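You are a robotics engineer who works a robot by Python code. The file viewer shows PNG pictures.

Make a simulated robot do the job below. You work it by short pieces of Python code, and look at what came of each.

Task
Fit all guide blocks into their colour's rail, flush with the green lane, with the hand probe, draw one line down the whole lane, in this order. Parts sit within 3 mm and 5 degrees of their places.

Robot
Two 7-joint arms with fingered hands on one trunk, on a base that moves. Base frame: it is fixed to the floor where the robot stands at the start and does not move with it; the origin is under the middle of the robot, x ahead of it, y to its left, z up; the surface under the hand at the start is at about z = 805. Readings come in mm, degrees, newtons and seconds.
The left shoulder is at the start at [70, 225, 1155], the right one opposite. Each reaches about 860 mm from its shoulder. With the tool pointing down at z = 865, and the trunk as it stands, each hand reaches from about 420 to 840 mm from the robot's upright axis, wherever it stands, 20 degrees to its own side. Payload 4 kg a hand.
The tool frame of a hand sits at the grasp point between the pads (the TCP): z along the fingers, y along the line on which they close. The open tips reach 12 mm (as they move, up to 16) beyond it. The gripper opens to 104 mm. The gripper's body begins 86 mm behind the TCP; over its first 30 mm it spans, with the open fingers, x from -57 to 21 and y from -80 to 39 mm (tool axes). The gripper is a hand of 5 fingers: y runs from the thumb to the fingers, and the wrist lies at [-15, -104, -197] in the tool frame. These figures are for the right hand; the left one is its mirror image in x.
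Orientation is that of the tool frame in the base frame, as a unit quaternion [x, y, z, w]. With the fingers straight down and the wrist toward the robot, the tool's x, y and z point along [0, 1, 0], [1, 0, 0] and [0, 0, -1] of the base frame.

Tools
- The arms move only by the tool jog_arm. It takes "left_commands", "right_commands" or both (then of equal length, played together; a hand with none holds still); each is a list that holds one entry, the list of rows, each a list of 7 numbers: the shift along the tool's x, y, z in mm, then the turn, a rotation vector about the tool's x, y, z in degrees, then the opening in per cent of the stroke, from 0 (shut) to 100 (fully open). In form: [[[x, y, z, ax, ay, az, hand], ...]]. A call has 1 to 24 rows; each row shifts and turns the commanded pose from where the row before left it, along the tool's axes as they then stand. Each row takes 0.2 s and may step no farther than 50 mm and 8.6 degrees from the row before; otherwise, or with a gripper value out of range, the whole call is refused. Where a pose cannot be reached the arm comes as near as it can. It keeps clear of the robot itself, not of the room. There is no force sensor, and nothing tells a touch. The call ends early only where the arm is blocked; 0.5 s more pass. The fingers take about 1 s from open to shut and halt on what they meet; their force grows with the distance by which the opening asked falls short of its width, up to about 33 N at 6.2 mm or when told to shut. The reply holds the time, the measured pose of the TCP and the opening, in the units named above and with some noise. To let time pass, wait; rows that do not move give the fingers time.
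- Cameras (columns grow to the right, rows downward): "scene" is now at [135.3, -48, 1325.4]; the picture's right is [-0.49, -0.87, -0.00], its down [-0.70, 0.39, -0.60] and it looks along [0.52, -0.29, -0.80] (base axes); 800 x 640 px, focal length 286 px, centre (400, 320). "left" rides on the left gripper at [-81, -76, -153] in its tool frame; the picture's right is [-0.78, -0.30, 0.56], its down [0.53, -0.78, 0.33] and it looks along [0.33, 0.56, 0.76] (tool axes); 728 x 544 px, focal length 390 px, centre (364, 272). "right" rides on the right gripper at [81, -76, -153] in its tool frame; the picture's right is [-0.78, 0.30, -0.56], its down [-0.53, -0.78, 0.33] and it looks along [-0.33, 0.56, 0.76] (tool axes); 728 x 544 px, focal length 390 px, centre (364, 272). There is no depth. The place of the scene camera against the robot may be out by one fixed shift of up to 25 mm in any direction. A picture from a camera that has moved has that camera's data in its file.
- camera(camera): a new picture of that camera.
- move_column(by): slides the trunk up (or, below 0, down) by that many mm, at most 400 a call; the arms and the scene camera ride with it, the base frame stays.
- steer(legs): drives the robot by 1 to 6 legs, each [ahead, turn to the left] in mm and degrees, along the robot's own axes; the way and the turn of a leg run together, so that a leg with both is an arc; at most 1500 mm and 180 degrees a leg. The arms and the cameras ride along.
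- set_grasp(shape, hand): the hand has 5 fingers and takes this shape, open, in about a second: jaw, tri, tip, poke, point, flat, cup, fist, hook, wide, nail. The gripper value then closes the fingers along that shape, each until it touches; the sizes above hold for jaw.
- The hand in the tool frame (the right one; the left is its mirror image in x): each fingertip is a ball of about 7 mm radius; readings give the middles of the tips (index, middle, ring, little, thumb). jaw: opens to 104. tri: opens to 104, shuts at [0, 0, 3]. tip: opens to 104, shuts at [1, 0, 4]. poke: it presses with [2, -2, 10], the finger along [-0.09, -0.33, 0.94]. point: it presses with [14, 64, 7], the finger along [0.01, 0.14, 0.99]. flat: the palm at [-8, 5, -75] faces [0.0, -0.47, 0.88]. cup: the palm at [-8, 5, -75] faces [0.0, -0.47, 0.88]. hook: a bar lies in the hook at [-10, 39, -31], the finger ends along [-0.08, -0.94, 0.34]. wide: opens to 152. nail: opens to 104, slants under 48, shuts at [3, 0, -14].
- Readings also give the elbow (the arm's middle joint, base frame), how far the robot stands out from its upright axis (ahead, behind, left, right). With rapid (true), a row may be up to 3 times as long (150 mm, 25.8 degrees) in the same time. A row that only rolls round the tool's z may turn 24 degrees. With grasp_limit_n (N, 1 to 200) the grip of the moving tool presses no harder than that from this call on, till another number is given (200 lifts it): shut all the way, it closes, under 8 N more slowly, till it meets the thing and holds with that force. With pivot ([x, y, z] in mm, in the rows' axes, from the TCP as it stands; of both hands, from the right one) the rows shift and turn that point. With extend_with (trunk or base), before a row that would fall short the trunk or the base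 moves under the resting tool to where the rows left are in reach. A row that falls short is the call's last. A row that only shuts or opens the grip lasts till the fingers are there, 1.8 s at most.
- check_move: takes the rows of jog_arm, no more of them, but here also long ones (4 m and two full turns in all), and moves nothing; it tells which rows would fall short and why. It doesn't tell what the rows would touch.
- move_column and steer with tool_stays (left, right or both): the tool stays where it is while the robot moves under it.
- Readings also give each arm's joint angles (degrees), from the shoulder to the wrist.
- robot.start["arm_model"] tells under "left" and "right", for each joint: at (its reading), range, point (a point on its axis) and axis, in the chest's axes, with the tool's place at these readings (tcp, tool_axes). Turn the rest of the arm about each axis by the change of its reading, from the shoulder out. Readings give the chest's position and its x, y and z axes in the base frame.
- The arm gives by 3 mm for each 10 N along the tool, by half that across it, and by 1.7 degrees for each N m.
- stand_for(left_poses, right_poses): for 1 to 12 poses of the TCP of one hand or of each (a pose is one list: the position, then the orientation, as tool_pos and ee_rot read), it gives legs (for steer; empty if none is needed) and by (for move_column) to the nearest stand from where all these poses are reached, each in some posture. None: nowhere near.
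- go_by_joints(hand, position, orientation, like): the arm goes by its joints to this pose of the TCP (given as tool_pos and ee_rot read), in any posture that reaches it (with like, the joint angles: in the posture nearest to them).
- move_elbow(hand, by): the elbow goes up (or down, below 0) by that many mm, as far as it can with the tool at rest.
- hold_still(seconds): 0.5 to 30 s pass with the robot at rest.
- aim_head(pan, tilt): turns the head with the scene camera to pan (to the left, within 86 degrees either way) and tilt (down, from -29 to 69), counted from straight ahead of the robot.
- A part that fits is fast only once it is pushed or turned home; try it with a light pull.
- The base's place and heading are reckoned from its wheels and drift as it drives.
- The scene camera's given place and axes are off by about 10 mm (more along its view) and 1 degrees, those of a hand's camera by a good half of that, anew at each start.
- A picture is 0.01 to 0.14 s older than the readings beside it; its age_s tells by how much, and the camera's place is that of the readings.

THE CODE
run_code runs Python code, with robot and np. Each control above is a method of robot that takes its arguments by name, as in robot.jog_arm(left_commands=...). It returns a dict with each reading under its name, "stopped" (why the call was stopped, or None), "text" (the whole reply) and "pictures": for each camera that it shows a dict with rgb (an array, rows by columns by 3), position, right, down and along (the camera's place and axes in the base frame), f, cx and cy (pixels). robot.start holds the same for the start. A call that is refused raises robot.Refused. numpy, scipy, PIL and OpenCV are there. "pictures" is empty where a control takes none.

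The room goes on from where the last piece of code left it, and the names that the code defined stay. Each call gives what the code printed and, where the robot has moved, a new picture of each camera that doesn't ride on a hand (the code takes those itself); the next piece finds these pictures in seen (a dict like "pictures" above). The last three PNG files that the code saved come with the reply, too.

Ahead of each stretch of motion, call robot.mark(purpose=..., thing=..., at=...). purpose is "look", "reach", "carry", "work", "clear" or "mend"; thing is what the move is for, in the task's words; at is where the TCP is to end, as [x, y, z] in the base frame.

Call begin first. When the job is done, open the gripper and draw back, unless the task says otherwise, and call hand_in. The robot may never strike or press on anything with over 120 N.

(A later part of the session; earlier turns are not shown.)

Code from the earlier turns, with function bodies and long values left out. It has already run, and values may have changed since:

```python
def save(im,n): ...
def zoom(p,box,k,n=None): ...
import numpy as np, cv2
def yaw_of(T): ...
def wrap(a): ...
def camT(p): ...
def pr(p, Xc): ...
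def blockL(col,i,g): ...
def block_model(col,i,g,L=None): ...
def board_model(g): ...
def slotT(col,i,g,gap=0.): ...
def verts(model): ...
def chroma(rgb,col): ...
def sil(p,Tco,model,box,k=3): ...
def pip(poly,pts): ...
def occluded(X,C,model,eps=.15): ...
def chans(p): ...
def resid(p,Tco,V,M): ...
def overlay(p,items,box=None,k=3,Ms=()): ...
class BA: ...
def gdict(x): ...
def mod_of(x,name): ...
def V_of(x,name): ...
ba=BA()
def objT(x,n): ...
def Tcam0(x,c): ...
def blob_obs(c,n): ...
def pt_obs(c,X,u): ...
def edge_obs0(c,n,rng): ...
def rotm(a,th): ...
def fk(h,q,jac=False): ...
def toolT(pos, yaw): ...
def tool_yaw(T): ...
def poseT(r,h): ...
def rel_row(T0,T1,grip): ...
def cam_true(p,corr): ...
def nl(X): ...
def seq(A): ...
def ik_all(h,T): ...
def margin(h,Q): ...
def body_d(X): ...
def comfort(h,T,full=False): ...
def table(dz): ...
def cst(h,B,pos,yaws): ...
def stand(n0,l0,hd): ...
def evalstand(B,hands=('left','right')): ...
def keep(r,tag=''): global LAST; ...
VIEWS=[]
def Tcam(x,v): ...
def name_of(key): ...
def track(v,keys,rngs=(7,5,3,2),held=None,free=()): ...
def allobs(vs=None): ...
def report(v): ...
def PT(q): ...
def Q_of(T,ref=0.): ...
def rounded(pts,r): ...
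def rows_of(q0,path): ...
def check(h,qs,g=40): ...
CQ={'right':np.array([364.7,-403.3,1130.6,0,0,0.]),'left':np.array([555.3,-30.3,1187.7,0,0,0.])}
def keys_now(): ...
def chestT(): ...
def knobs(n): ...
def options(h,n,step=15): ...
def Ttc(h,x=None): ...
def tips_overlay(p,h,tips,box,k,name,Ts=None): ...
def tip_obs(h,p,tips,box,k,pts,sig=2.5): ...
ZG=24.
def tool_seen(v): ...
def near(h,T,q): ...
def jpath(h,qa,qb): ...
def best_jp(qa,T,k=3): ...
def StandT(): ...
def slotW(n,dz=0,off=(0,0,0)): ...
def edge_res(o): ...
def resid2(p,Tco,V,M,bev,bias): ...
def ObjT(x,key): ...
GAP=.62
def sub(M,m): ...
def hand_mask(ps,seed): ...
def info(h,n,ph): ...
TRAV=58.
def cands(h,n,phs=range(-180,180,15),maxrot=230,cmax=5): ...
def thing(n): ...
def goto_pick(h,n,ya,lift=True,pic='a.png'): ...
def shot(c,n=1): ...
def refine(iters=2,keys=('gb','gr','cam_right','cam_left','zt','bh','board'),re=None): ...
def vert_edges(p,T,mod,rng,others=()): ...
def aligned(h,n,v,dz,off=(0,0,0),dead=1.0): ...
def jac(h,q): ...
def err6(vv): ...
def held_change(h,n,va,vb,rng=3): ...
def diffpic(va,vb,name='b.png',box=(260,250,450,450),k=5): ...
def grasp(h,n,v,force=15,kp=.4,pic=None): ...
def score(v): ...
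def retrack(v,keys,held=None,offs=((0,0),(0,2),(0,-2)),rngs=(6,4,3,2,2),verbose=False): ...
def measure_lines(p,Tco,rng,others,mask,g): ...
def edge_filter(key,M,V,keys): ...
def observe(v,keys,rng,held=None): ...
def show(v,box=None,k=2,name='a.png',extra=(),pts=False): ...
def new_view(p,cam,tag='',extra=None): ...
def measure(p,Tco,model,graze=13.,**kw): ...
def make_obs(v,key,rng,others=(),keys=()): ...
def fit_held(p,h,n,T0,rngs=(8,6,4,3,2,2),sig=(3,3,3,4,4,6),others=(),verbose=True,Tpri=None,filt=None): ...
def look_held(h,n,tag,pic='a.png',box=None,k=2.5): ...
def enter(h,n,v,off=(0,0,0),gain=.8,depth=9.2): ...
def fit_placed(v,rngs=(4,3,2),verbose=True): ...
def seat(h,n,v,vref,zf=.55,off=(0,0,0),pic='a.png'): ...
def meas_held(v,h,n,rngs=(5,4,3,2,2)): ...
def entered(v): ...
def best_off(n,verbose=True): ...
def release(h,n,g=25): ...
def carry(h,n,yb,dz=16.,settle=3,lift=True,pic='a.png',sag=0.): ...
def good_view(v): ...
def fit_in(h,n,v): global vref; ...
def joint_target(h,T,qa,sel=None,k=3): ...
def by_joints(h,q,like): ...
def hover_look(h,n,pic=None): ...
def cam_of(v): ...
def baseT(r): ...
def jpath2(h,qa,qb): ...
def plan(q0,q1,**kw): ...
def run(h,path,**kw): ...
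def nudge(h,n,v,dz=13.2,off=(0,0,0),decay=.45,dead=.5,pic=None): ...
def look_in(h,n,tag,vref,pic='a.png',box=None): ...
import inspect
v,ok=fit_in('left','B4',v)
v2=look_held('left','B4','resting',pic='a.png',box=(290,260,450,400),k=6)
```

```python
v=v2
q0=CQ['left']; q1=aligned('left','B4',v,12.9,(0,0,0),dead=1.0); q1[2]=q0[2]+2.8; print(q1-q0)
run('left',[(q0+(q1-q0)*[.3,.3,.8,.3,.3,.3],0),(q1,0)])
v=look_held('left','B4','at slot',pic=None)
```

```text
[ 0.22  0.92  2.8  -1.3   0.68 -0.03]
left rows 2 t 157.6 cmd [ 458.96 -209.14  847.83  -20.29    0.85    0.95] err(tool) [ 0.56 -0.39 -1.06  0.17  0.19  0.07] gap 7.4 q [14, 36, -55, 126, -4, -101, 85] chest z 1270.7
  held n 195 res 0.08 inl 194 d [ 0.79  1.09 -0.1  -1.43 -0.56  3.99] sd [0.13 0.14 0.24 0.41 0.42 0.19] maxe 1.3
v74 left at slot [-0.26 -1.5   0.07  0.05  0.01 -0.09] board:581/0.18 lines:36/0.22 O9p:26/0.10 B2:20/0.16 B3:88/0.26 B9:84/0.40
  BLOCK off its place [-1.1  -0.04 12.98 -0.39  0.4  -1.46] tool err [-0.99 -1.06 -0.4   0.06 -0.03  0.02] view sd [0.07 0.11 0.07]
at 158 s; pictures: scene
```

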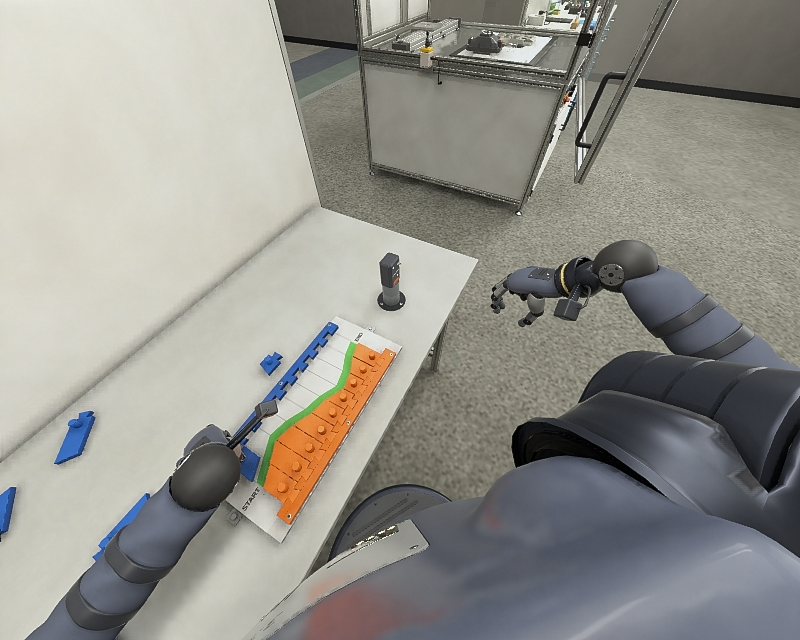

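```python
vref=v; v=enter('left','B4',v,off=(0,0,0),gain=.85); print(entered(v))
if entered(v): v=seat('left','B4',v,vref,pic='b.png')
```

```text
enter [ 0.85 -0.62 -0.54  1.46  0.    0.  ]
left rows 3 t 158.6 cmd [ 459.82 -209.76  844.09  -18.83    0.85    0.95] err(tool) [ 0.27  0.63  0.18  0.07  0.13 -0.03] gap 6.3 q [14, 36, -55, 125, -5, -101, 86] chest z 1270.7
  tips [[-7.5, 8.5, 4.1], [7.5, 12.4, 4.3], [0.8, -10.9, 2.9]]
  v75 entering in-hand change [-0.52 -0.24 -0.03  0.79  0.77 -1.79] 
  BLOCK off its place [ 0.06 -0.08  8.76  0.45  1.17 -1.77] tool err [ 0.08 -1.09 -0.65]
True
left rows 2 t 159.3 cmd [ 459.7  -210.02  835.87  -17.6     0.85    0.95] err(tool) [ 1.    0.42 -0.12  0.06  0.14 -0.19] gap 6.2 q [13, 35, -55, 124, -6, -101, 87] chest z 1270.8
  v76 seated in-hand change [-0.59  0.02 -0.16  0.57  0.04 -3.16] 
  BLOCK off its place [-0.07  0.39  0.75  0.14  0.43 -1.73] tool err [ 0.03 -0.5  -0.5 ]
at 159 s; pictures: scene, a.png, b.png
```

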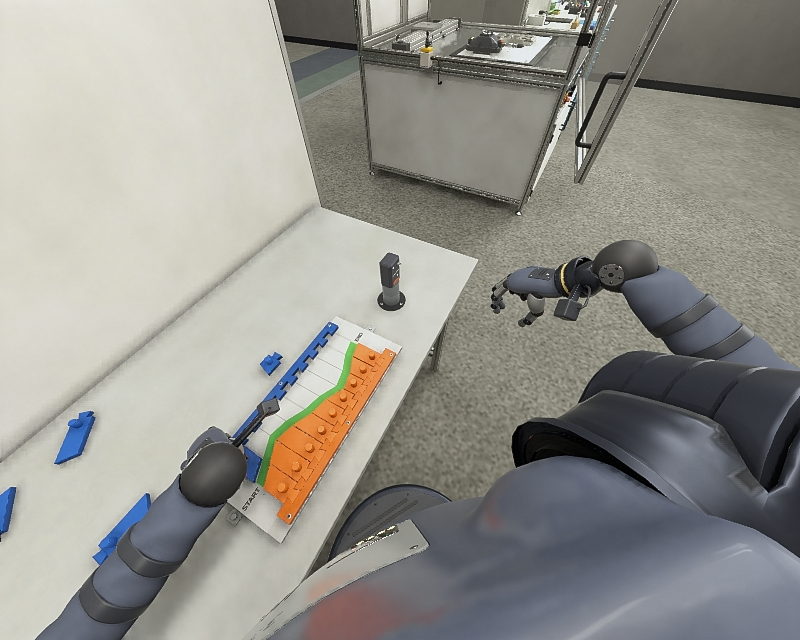

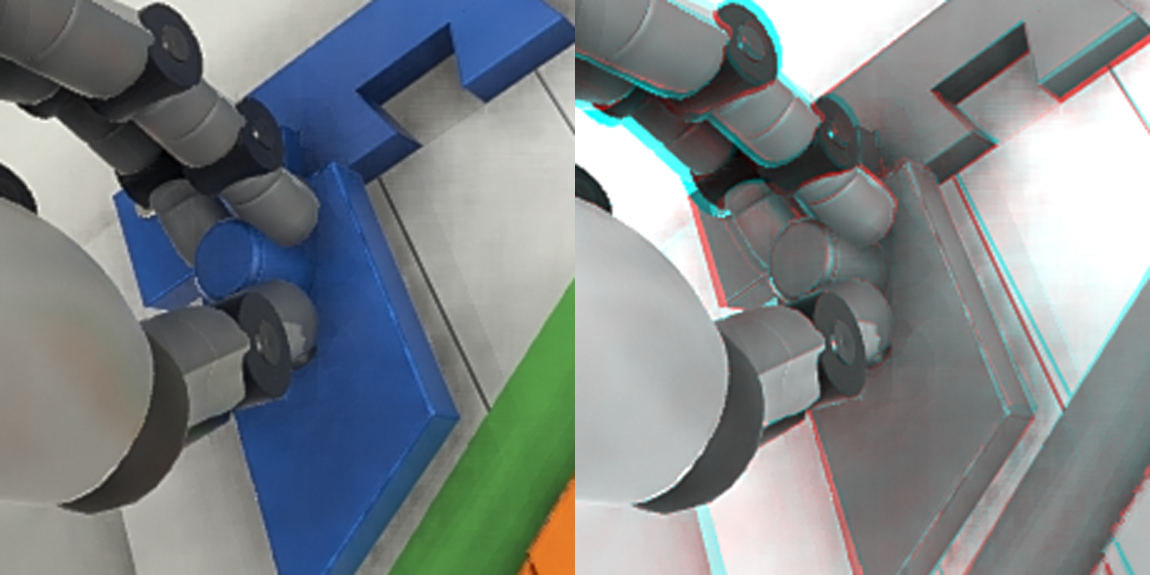

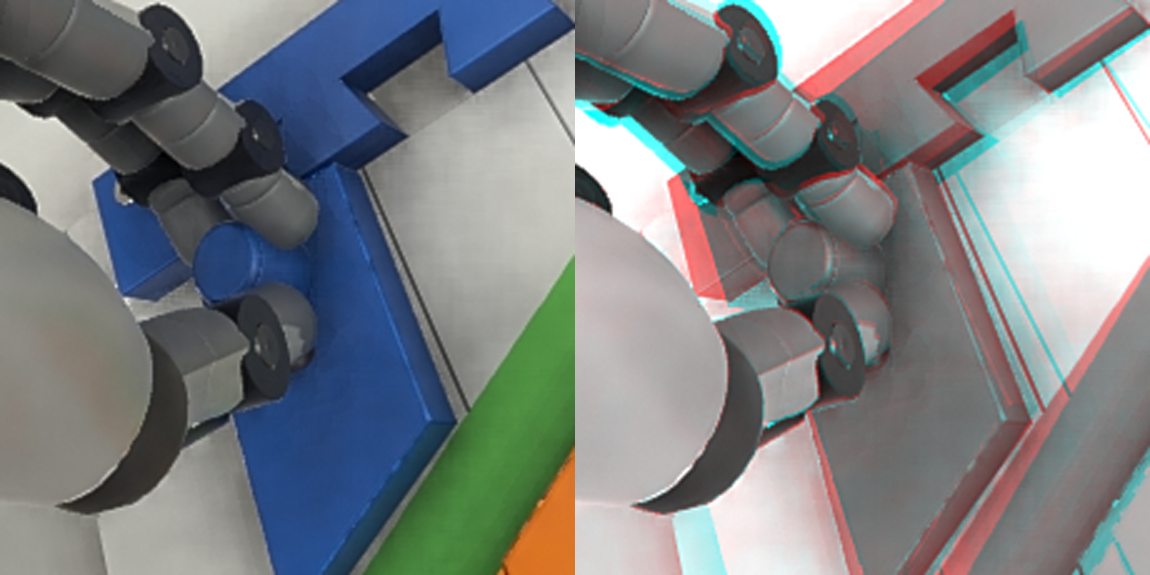

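```python
release('left','B4')
v=goto_pick('left','B7',-168,pic='a.png')
```

```text
left rows 1 t 160.8 cmd [ 459.7  -210.02  835.87  -17.6     0.85    0.95] err(tool) [ 1.02  2.51  0.35  0.15  0.21 -0.19] gap 27.5 q [13, 35, -55, 124, -6, -101, 87] chest z 1270.7
left rows 19 t 165.2 cmd [ 513.    204.05  865.47 -168.      0.      0.  ] err(tool) [ 4.35  1.44  0.37 -0.02  0.16 -0.02] gap 39.1 q [32, 107, -94, 106, -51, 56, 30] chest z 1270.9
v77 left hover B7 [-0.63 -0.58 -0.09  0.03 -0.01  0.06] B7:131/0.11
  tool seen - cmd [-2.09 -3.23 -1.54  0.02 -0.02  0.13]
at 165 s; pictures: scene, a.png
```

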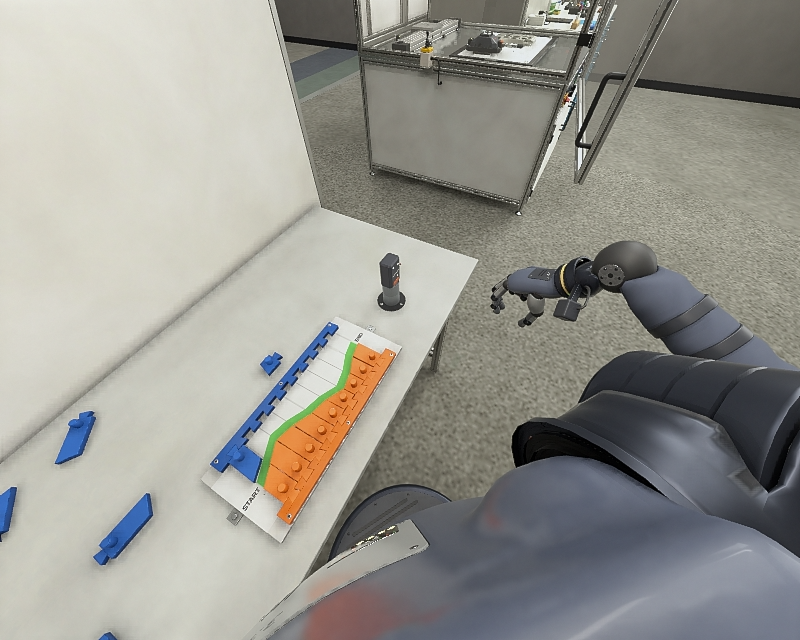

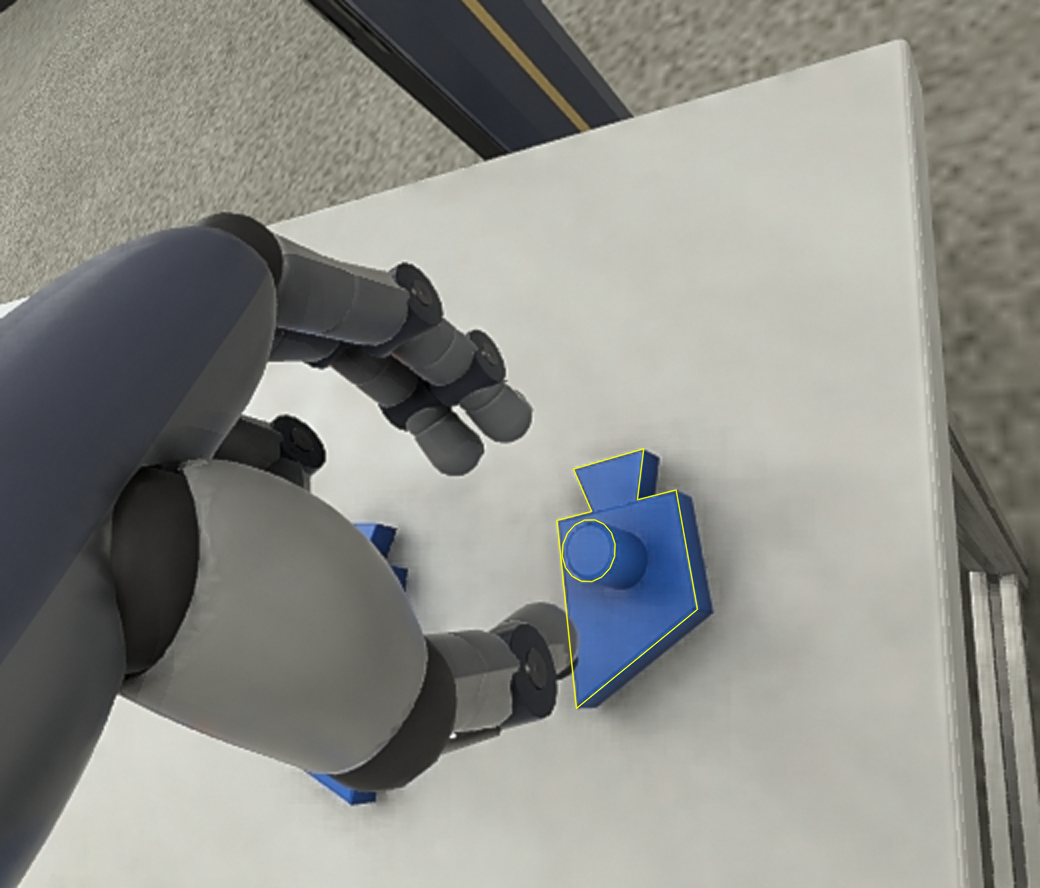

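```python
print(LAST['left_elbow'], LAST['left_joints'] if 'left_joints' in LAST else [k for k in LAST])
Ta,Tb=knobs('B7'); up=np.array([0,0,1,0,0,0.])
qa=np.r_[Ta[:2,3],Ta[2,3]+ZG,-168,0,0]; qb=np.r_[Tb[:2,3],Tb[2,3]+ZG,-1,0,0]
print(check('left',[qa,qa+up*TRAV,qb+up*45,qb]))
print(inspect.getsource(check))
print(robot.start['arm_model']['left'])
```

```text
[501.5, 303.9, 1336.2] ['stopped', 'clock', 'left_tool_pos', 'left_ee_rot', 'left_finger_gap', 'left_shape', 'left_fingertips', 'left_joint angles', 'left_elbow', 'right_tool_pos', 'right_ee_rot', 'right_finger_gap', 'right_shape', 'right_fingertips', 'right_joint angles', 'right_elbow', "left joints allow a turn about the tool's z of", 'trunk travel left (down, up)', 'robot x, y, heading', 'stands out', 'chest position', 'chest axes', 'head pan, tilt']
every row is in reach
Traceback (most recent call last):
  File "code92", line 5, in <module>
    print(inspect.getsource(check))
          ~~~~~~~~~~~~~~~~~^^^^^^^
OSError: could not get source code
at 165 s; pictures: scene
```

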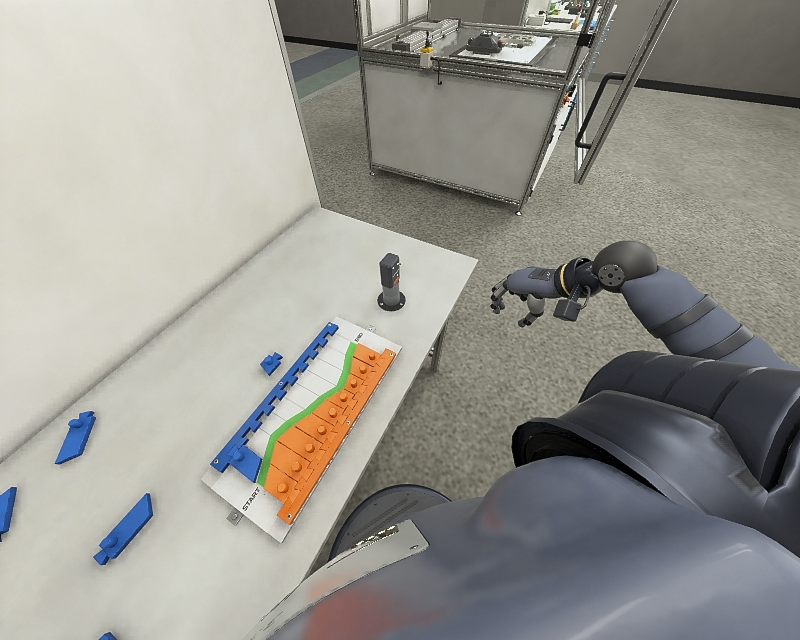

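```python
vg=grasp('left','B7',v,pic='a.png')
v=carry('left','B7',-1,dz=17,pic='c.png')
```

```text
left rows 4 t 167.7 cmd [ 514.11  204.99  826.09 -168.      0.      0.  ] err(tool) [ 1.51  0.54  1.09 -0.02  0.16 -0.18] gap 6.2 q [30, 101, -96, 101, -50, 52, 27] chest z 1270.9
  tips [[-10.2, 9.4, 3.6], [9.7, 10.0, 4.4], [0.0, -12.2, 2.7]]
v78 left grasp B7 [-1.27 -0.56  0.57  0.03 -0.02  0.03] B8:36/0.20
  held n 160 res 0.10 inl 158 d [ 2.05  0.11  0.9  -0.14  0.54  1.91] sd [0.13 0.18 0.3  0.31 0.29 0.18] maxe 0.7
  knob foot in tool [ 0.72  1.12 23.73] sz 0.62 tool err [-2.01  0.05  0.01]
left rows 24 t 172.8 cmd [ 449.78 -248.05  851.54   -3.06    0.      0.  ] err(tool) [-0.61  2.56  1.14 -0.08 -0.08 -0.3 ] gap 6.2 q [34, 31, -73, 117, 7, -114, 113] chest z 1271.6
  elbow [513.5, 33.4, 1029.2]
  held n 128 res 0.06 inl 122 d [0.48 0.08 0.2  0.61 2.96 2.59] sd [0.19 0.19 0.27 0.61 0.75 0.38] maxe 1.3
v79 left over slot [ 0.07 -0.72 -0.38  0.03  0.02  0.  ] board:509/0.16 lines:29/0.23 B1:37/0.31 B2:63/0.23 B3:83/0.33 B4p:56/0.93 B9:152/0.36
  BLOCK off its place [ 0.58  0.32 14.47  0.26  3.36  2.84] tool err [ 0.88 -0.92 -1.93 -0.23 -0.16  0.27] view sd [0.06 0.09 0.06]
  placed B4p [ 0.03  0.43 -1.42]
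at 173 s; pictures: scene, a.png, c.png
```

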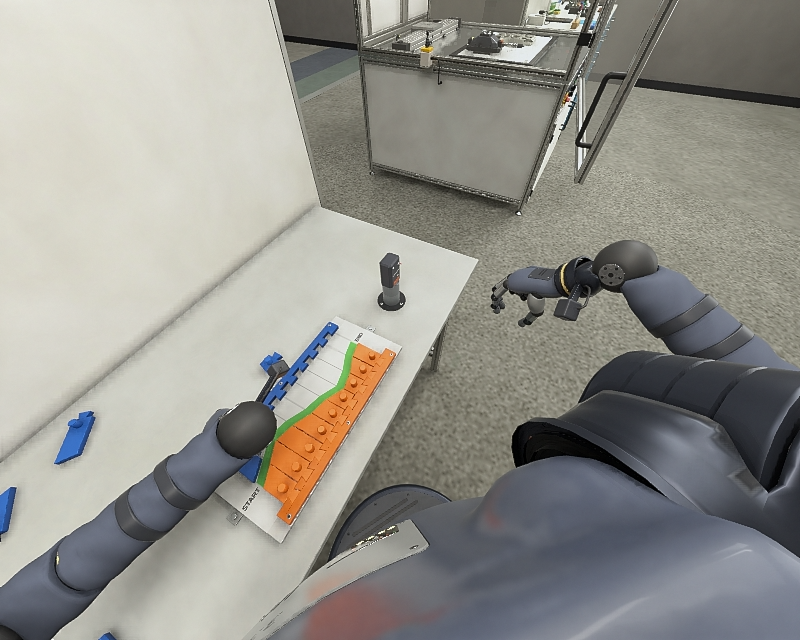

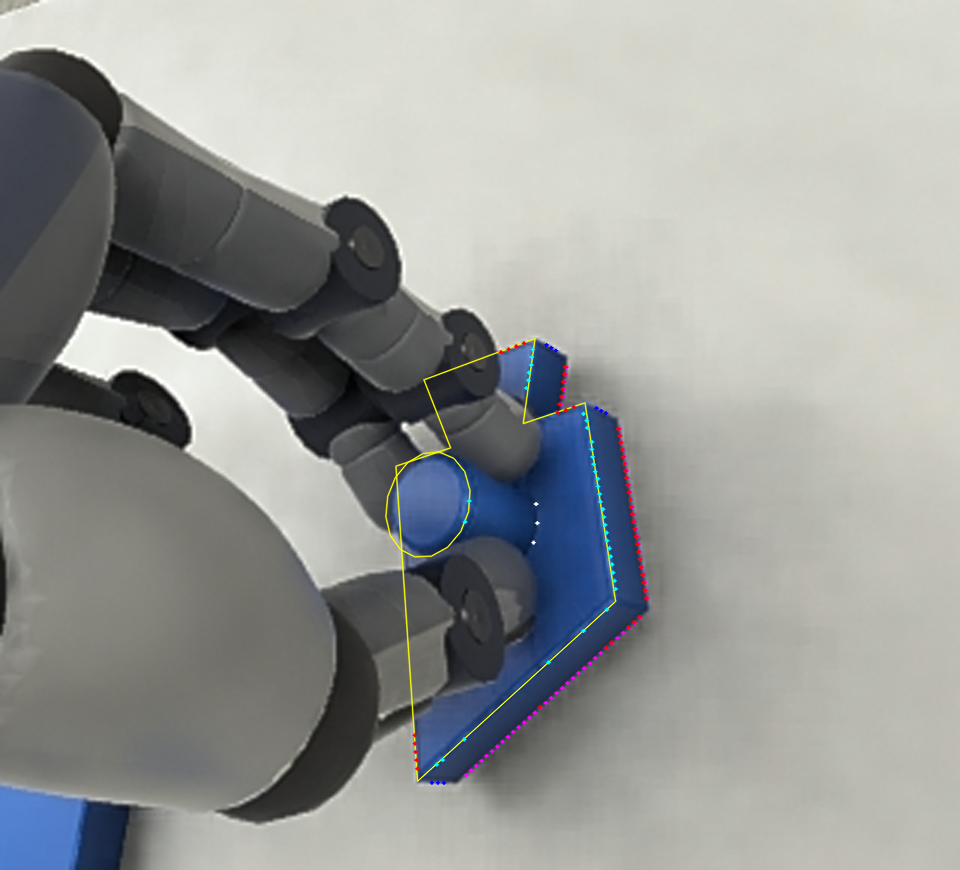

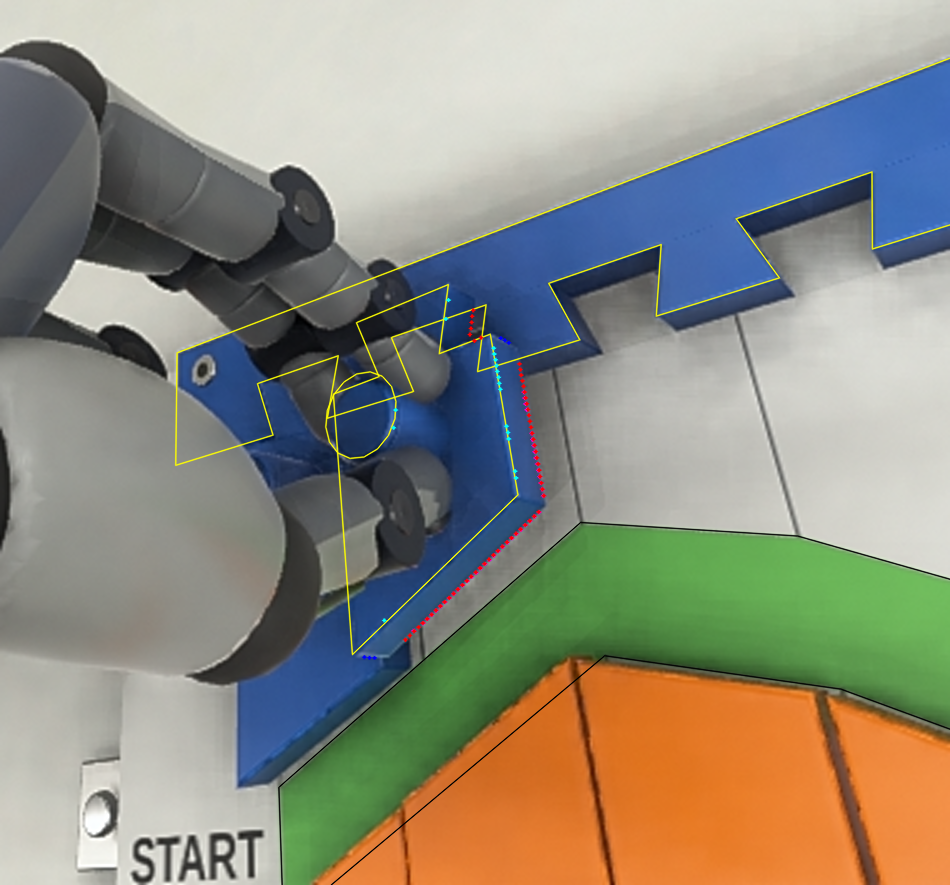

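```python
box=(300,280,450,470)
vg_=VIEWS[-2]
a=zoom(vg_['p'],box,4); b=zoom(v['p'],box,4)
save(np.concatenate([a,b],1),'a.png')
save(np.concatenate([overlay(vg_['p'],[(vg_['Tcb'],mod_of(ba.x,'B7'))],box,4),overlay(v['p'],[(v['Tcb'],mod_of(ba.x,'B7'))],box,4)],1),'b.png')
print(LAST["left joints allow a turn about the tool's z of"], [j['range'] for j in robot.start['arm_model']['left']['joints']] if 'joints' in robot.start['arm_model']['left'] else robot.start['arm_model']['left'])
```

```text
[110.0, 0.0] {'at': [103.71, 12.21, -76.87, 90.02, -112.93, 97.32, -106.3], 'range': [[-66.0, 170.0], [-23.0, 147.0], [-147.0, 147.0], [2.0, 144.0], [-164.0, 164.0], [-115.0, 115.0], [-172.0, 172.0]], 'point': [[69.8, 155.2, 0.1], [69.8, 225.2, 0.0], [163.8, 246.1, 23.0], [386.1, 275.9, 81.9], [419.5, 185.7, 113.3], [450.3, -14.9, 170.1], [483.4, -14.9, 126.2]], 'axis': [[0.0, -1.0, 0.0002], [-0.2371, 0.0002, 0.9715], [-0.9495, -0.2115, -0.2317], [0.2776, -0.2221, -0.9347], [-0.1458, 0.9519, -0.2695], [0.7664, 0.2809, 0.5777], [-0.6019, 0.0, 0.7986]], 'slides': [False, False, False, False, False, False, False], 'tcp': [554.7, -30.0, -27.1], 'tool_axes': [[-0.0002, 1.0, -0.0002], [1.0, 0.0002, 0.0001], [0.0001, -0.0002, -1.0]]}
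at 173 s; pictures: a.png, b.png
```

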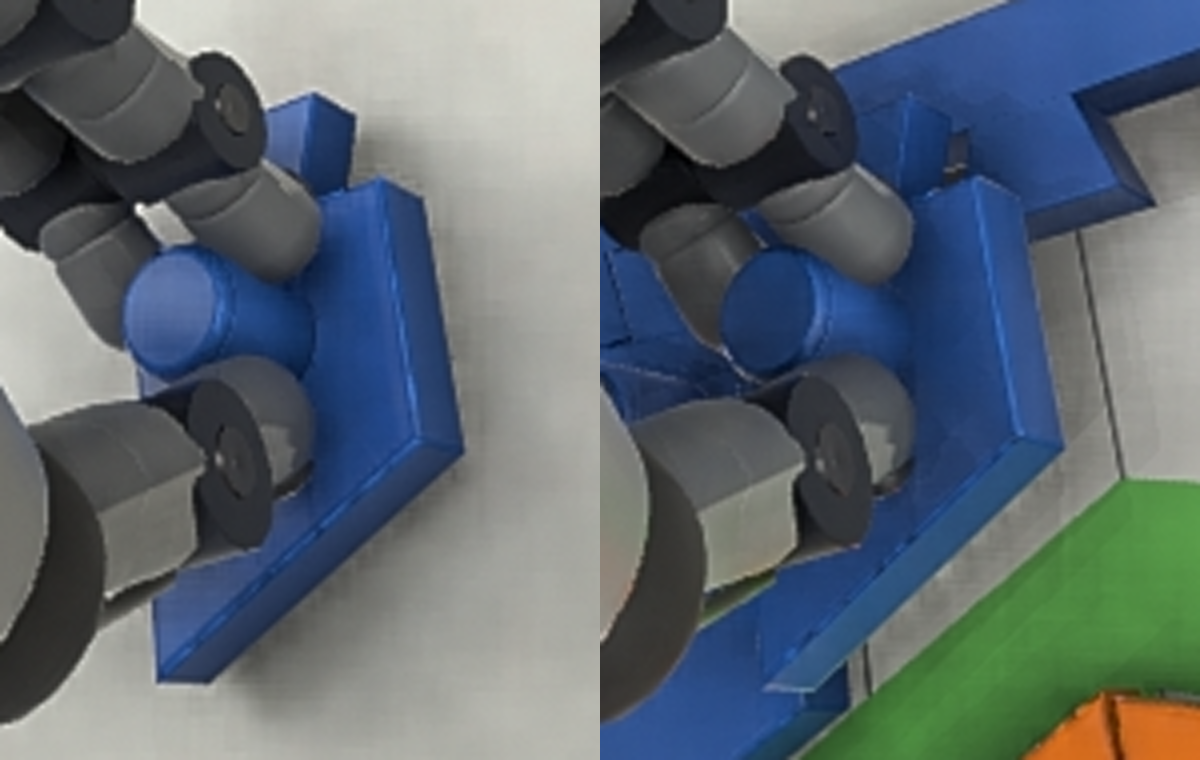

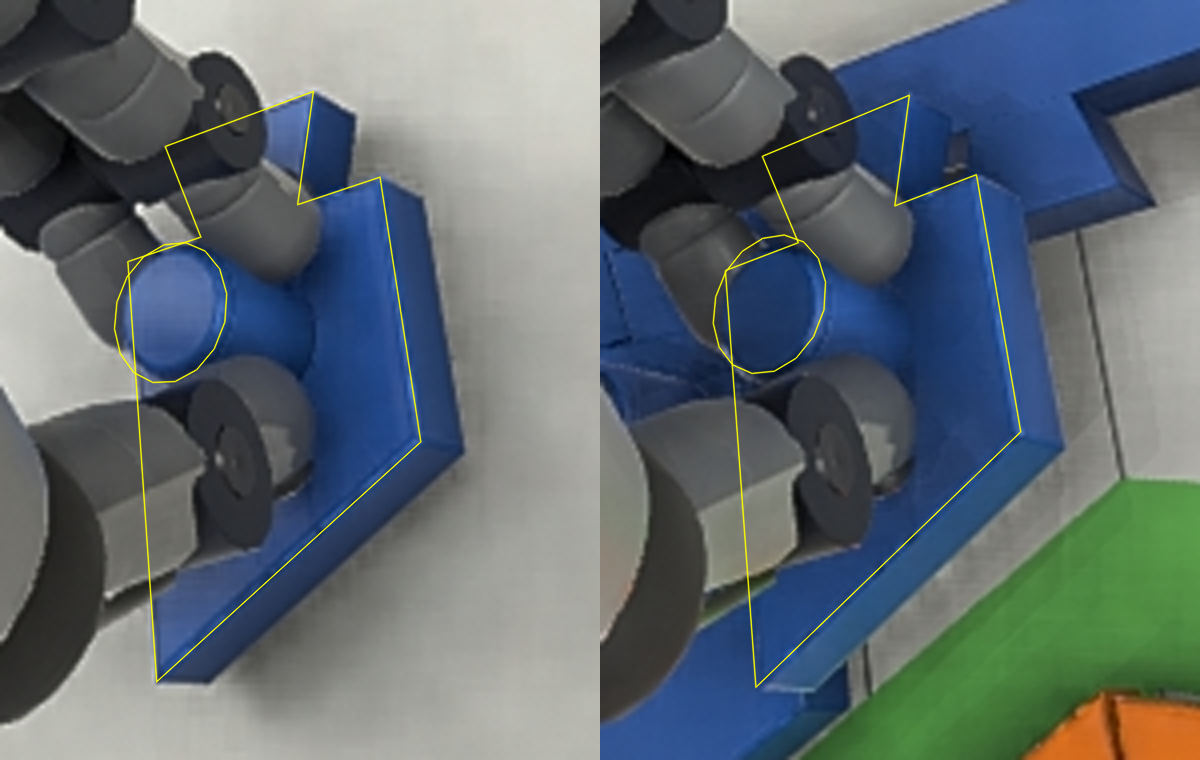

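```python
M=v['Mh']
for k in M: print(k,np.shape(M[k]),np.asarray(M[k])[:2])
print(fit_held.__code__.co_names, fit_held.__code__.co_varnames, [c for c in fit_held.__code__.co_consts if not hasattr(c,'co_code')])
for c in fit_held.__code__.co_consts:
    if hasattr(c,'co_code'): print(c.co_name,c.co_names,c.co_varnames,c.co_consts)
import linecache
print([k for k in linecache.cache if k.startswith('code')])
```

```text
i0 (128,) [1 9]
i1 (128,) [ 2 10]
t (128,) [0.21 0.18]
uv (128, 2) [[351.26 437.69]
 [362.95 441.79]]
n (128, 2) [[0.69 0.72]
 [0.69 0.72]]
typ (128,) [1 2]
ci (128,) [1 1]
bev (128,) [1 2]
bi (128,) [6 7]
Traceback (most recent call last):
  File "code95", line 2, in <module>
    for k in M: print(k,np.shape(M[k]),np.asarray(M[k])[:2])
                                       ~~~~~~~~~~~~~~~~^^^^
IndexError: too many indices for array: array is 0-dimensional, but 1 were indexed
at 173 s; pictures: none, as the robot has not moved
```

```python
for k in M: print(k,np.shape(M[k]), M[k] if np.ndim(M[k])==0 else '')
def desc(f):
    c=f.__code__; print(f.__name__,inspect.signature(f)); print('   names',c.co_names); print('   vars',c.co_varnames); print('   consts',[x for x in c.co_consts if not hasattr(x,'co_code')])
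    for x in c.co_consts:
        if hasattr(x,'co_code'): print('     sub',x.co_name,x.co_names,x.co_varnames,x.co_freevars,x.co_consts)
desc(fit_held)
import linecache
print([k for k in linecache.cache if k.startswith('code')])
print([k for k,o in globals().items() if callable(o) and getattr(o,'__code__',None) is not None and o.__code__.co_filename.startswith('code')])
```

```text
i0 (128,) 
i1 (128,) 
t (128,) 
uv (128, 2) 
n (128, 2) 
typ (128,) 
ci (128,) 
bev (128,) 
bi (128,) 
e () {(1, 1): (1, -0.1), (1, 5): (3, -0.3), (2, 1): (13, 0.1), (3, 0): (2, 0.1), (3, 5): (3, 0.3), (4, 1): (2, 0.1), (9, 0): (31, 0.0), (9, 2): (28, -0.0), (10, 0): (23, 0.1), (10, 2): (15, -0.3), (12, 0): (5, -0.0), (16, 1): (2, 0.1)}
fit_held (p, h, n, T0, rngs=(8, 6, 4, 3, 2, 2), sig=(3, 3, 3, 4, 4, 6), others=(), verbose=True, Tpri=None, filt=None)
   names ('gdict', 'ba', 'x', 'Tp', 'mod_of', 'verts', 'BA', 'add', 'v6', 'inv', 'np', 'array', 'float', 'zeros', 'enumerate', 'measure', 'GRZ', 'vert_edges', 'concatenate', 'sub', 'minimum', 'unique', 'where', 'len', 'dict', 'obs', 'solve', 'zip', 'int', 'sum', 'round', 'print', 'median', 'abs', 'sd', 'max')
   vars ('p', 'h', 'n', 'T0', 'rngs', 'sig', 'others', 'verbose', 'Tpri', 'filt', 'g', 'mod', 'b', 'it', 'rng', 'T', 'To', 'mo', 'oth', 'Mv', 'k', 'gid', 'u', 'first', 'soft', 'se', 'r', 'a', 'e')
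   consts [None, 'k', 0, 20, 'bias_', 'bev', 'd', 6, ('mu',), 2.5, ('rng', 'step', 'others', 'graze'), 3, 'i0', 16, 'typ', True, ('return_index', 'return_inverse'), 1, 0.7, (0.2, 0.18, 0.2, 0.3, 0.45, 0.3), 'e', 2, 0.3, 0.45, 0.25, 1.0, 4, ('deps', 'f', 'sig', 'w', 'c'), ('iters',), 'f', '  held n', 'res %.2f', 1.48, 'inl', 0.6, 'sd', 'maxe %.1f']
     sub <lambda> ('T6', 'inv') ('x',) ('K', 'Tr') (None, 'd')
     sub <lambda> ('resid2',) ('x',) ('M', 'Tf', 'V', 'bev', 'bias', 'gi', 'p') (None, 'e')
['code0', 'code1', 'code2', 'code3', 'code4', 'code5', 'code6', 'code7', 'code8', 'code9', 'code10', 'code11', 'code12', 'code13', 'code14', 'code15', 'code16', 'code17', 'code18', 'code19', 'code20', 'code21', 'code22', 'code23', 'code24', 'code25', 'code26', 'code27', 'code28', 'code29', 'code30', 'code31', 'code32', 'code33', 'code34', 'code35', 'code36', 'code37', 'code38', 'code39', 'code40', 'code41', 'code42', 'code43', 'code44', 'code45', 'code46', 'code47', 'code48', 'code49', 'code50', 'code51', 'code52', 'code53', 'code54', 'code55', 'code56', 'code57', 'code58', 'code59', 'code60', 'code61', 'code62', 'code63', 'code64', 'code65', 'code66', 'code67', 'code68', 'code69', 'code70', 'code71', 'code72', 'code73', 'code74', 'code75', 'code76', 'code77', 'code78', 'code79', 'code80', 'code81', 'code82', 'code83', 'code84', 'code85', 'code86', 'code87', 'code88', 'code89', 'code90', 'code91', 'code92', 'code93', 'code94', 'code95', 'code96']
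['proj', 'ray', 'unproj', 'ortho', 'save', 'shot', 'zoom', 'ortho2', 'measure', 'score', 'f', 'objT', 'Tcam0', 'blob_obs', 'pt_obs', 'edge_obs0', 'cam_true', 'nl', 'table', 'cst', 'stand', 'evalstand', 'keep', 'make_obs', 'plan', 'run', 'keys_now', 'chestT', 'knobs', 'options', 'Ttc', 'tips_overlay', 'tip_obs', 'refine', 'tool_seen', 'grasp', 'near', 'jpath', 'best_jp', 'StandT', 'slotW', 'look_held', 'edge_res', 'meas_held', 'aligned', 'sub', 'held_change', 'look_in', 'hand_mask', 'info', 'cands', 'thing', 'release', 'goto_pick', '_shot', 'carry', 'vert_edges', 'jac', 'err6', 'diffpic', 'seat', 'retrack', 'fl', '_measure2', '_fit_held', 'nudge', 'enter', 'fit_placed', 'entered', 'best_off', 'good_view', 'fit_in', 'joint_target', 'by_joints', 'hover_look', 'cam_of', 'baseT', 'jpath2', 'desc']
at 173 s; pictures: none, as the robot has not moved
```

```python
import re
def src(name,all_=False):
    out=[]
    for i in range(200):
        c=linecache.cache.get('code%d'%i)
        if not c or len(c)<3: continue
        L=c[2]
        for j,l in enumerate(L):
            if re.match(r'(def|class) %s\b'%name,l):
                k=j+1
                while k<len(L) and (L[k].startswith(' ') or not L[k].strip()): k+=1
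                out.append('# code%d\n'%i+''.join(x if x.endswith('\n') else x+'\n' for x in L[j:k]))
    return '\n'.join(out if all_ else out[-1:]) if out else 'no '+name
for nme in ['fit_held','measure','resid2','verts','vert_edges','mod_of','blockmodel','BA','observe','track','make_obs','hand_mask']:
    print(src(nme,nme=='measure'))
```

```text
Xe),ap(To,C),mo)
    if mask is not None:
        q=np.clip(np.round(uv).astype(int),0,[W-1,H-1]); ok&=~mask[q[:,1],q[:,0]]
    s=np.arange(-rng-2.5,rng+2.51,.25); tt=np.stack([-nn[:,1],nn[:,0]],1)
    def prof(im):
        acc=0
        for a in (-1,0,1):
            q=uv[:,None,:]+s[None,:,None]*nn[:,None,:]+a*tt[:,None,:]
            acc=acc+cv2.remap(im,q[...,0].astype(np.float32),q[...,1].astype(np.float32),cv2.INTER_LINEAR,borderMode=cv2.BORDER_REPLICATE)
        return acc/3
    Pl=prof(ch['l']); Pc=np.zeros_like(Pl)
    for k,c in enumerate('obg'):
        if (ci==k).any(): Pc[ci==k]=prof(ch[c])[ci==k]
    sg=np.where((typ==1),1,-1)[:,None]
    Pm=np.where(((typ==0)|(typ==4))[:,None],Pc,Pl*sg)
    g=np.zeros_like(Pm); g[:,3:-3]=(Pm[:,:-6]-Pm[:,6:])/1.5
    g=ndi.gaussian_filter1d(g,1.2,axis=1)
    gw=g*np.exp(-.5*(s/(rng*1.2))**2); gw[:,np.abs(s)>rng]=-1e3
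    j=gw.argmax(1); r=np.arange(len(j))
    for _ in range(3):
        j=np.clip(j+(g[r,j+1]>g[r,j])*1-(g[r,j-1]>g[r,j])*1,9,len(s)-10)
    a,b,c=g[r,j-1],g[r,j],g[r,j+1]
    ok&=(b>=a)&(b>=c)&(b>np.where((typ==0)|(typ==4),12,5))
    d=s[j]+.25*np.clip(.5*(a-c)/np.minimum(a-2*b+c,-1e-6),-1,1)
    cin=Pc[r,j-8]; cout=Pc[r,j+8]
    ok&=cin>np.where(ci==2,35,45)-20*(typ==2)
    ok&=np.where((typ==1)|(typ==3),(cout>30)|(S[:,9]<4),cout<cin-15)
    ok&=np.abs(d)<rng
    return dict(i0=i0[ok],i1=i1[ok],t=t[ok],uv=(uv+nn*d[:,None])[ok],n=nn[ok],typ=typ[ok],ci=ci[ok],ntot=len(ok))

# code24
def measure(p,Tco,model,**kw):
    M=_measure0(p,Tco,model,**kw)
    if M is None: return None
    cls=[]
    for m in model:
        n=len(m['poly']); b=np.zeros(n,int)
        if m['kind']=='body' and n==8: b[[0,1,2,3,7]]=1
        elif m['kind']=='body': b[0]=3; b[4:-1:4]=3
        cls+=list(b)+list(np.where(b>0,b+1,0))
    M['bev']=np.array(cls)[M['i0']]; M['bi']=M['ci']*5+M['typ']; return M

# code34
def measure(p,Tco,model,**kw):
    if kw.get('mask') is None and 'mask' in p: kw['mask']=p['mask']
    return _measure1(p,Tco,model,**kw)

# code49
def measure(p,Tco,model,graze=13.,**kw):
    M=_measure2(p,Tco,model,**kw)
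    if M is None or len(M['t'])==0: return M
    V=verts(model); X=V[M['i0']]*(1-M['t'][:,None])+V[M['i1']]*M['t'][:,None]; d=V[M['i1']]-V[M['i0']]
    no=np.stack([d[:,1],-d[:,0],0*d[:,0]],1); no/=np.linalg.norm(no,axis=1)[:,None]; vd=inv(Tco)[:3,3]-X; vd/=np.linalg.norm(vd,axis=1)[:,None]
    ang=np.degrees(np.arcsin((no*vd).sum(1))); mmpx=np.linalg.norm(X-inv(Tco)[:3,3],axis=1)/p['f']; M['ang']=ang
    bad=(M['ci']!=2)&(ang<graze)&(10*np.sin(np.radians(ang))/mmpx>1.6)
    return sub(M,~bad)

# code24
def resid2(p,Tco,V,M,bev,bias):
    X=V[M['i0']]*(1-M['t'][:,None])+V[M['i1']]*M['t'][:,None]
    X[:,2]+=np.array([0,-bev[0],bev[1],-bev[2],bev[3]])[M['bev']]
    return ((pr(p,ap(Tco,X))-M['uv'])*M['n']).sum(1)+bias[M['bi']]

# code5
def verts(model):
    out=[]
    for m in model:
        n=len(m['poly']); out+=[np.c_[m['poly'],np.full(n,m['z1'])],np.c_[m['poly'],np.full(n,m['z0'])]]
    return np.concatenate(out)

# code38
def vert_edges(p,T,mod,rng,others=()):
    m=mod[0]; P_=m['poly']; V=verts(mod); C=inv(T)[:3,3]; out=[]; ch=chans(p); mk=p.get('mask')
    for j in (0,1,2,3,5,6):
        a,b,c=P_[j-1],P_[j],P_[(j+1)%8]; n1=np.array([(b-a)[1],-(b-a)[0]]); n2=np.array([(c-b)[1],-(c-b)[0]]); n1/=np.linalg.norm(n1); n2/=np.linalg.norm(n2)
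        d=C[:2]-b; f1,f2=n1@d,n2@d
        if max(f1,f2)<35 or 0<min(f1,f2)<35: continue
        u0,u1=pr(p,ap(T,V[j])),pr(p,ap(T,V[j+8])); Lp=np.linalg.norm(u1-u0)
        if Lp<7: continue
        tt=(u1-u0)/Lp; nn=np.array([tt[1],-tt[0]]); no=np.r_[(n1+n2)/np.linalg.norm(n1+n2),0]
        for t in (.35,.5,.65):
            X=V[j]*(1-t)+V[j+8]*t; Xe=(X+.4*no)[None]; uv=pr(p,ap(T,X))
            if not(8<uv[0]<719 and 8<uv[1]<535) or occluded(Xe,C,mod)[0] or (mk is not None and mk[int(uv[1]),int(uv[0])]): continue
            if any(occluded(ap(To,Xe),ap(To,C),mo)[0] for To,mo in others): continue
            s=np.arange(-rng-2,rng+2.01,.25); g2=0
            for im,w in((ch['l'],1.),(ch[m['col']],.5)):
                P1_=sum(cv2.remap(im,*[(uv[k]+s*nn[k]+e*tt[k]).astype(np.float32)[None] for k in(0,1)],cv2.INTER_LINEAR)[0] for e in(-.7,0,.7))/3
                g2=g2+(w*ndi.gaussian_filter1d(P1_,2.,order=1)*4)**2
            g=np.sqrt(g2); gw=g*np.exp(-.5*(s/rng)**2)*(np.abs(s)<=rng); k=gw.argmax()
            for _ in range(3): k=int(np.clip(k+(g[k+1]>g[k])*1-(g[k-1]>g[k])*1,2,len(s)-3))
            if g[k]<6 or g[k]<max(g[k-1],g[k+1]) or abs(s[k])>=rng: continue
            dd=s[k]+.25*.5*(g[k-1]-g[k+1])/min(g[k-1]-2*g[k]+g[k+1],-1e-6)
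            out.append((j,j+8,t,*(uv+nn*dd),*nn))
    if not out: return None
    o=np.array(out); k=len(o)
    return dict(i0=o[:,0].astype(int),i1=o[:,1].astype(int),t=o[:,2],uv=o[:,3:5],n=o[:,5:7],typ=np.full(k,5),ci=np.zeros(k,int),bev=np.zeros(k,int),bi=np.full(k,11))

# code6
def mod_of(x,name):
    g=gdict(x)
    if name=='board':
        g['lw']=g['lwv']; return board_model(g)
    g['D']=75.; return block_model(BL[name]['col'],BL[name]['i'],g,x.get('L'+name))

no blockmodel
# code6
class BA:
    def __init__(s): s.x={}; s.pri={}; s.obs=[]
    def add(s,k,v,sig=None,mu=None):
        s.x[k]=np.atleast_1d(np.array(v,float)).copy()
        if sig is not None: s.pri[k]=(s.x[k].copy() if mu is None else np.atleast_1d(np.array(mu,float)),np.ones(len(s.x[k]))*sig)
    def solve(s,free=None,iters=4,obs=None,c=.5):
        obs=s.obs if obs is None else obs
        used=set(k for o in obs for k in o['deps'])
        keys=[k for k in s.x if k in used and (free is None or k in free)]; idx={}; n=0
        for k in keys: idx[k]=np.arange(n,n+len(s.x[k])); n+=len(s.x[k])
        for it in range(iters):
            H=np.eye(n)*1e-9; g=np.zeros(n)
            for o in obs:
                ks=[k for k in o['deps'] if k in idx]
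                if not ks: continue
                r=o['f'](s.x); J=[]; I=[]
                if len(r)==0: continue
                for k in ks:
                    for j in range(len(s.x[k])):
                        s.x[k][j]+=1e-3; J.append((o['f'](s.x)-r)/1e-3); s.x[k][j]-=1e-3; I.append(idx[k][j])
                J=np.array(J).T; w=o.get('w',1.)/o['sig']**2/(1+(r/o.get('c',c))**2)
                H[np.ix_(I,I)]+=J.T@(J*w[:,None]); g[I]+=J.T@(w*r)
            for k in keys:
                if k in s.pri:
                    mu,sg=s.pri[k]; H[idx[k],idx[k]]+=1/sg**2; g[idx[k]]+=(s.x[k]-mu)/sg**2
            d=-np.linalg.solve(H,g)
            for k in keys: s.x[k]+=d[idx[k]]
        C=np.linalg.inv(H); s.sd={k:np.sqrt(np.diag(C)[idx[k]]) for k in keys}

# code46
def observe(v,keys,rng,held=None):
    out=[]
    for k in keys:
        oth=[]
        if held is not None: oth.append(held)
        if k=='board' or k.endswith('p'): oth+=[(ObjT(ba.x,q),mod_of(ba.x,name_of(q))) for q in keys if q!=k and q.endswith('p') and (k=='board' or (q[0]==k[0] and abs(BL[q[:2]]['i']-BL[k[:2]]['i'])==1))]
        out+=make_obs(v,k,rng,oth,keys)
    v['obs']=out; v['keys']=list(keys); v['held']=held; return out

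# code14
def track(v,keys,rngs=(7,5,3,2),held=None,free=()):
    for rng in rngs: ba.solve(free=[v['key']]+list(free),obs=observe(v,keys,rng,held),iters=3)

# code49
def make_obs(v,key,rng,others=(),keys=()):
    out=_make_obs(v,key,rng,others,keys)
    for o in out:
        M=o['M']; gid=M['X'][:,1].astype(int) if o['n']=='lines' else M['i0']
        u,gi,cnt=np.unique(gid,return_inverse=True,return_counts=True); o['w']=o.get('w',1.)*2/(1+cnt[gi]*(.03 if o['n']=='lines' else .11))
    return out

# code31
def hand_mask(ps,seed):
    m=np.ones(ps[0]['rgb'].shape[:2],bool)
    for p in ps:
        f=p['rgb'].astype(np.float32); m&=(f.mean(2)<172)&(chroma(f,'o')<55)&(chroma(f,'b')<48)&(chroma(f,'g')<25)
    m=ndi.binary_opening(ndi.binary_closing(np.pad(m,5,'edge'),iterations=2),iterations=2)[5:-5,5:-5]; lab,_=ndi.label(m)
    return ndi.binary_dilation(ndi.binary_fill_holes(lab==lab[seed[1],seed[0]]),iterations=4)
at 173 s; pictures: none, as the robot has not moved
```

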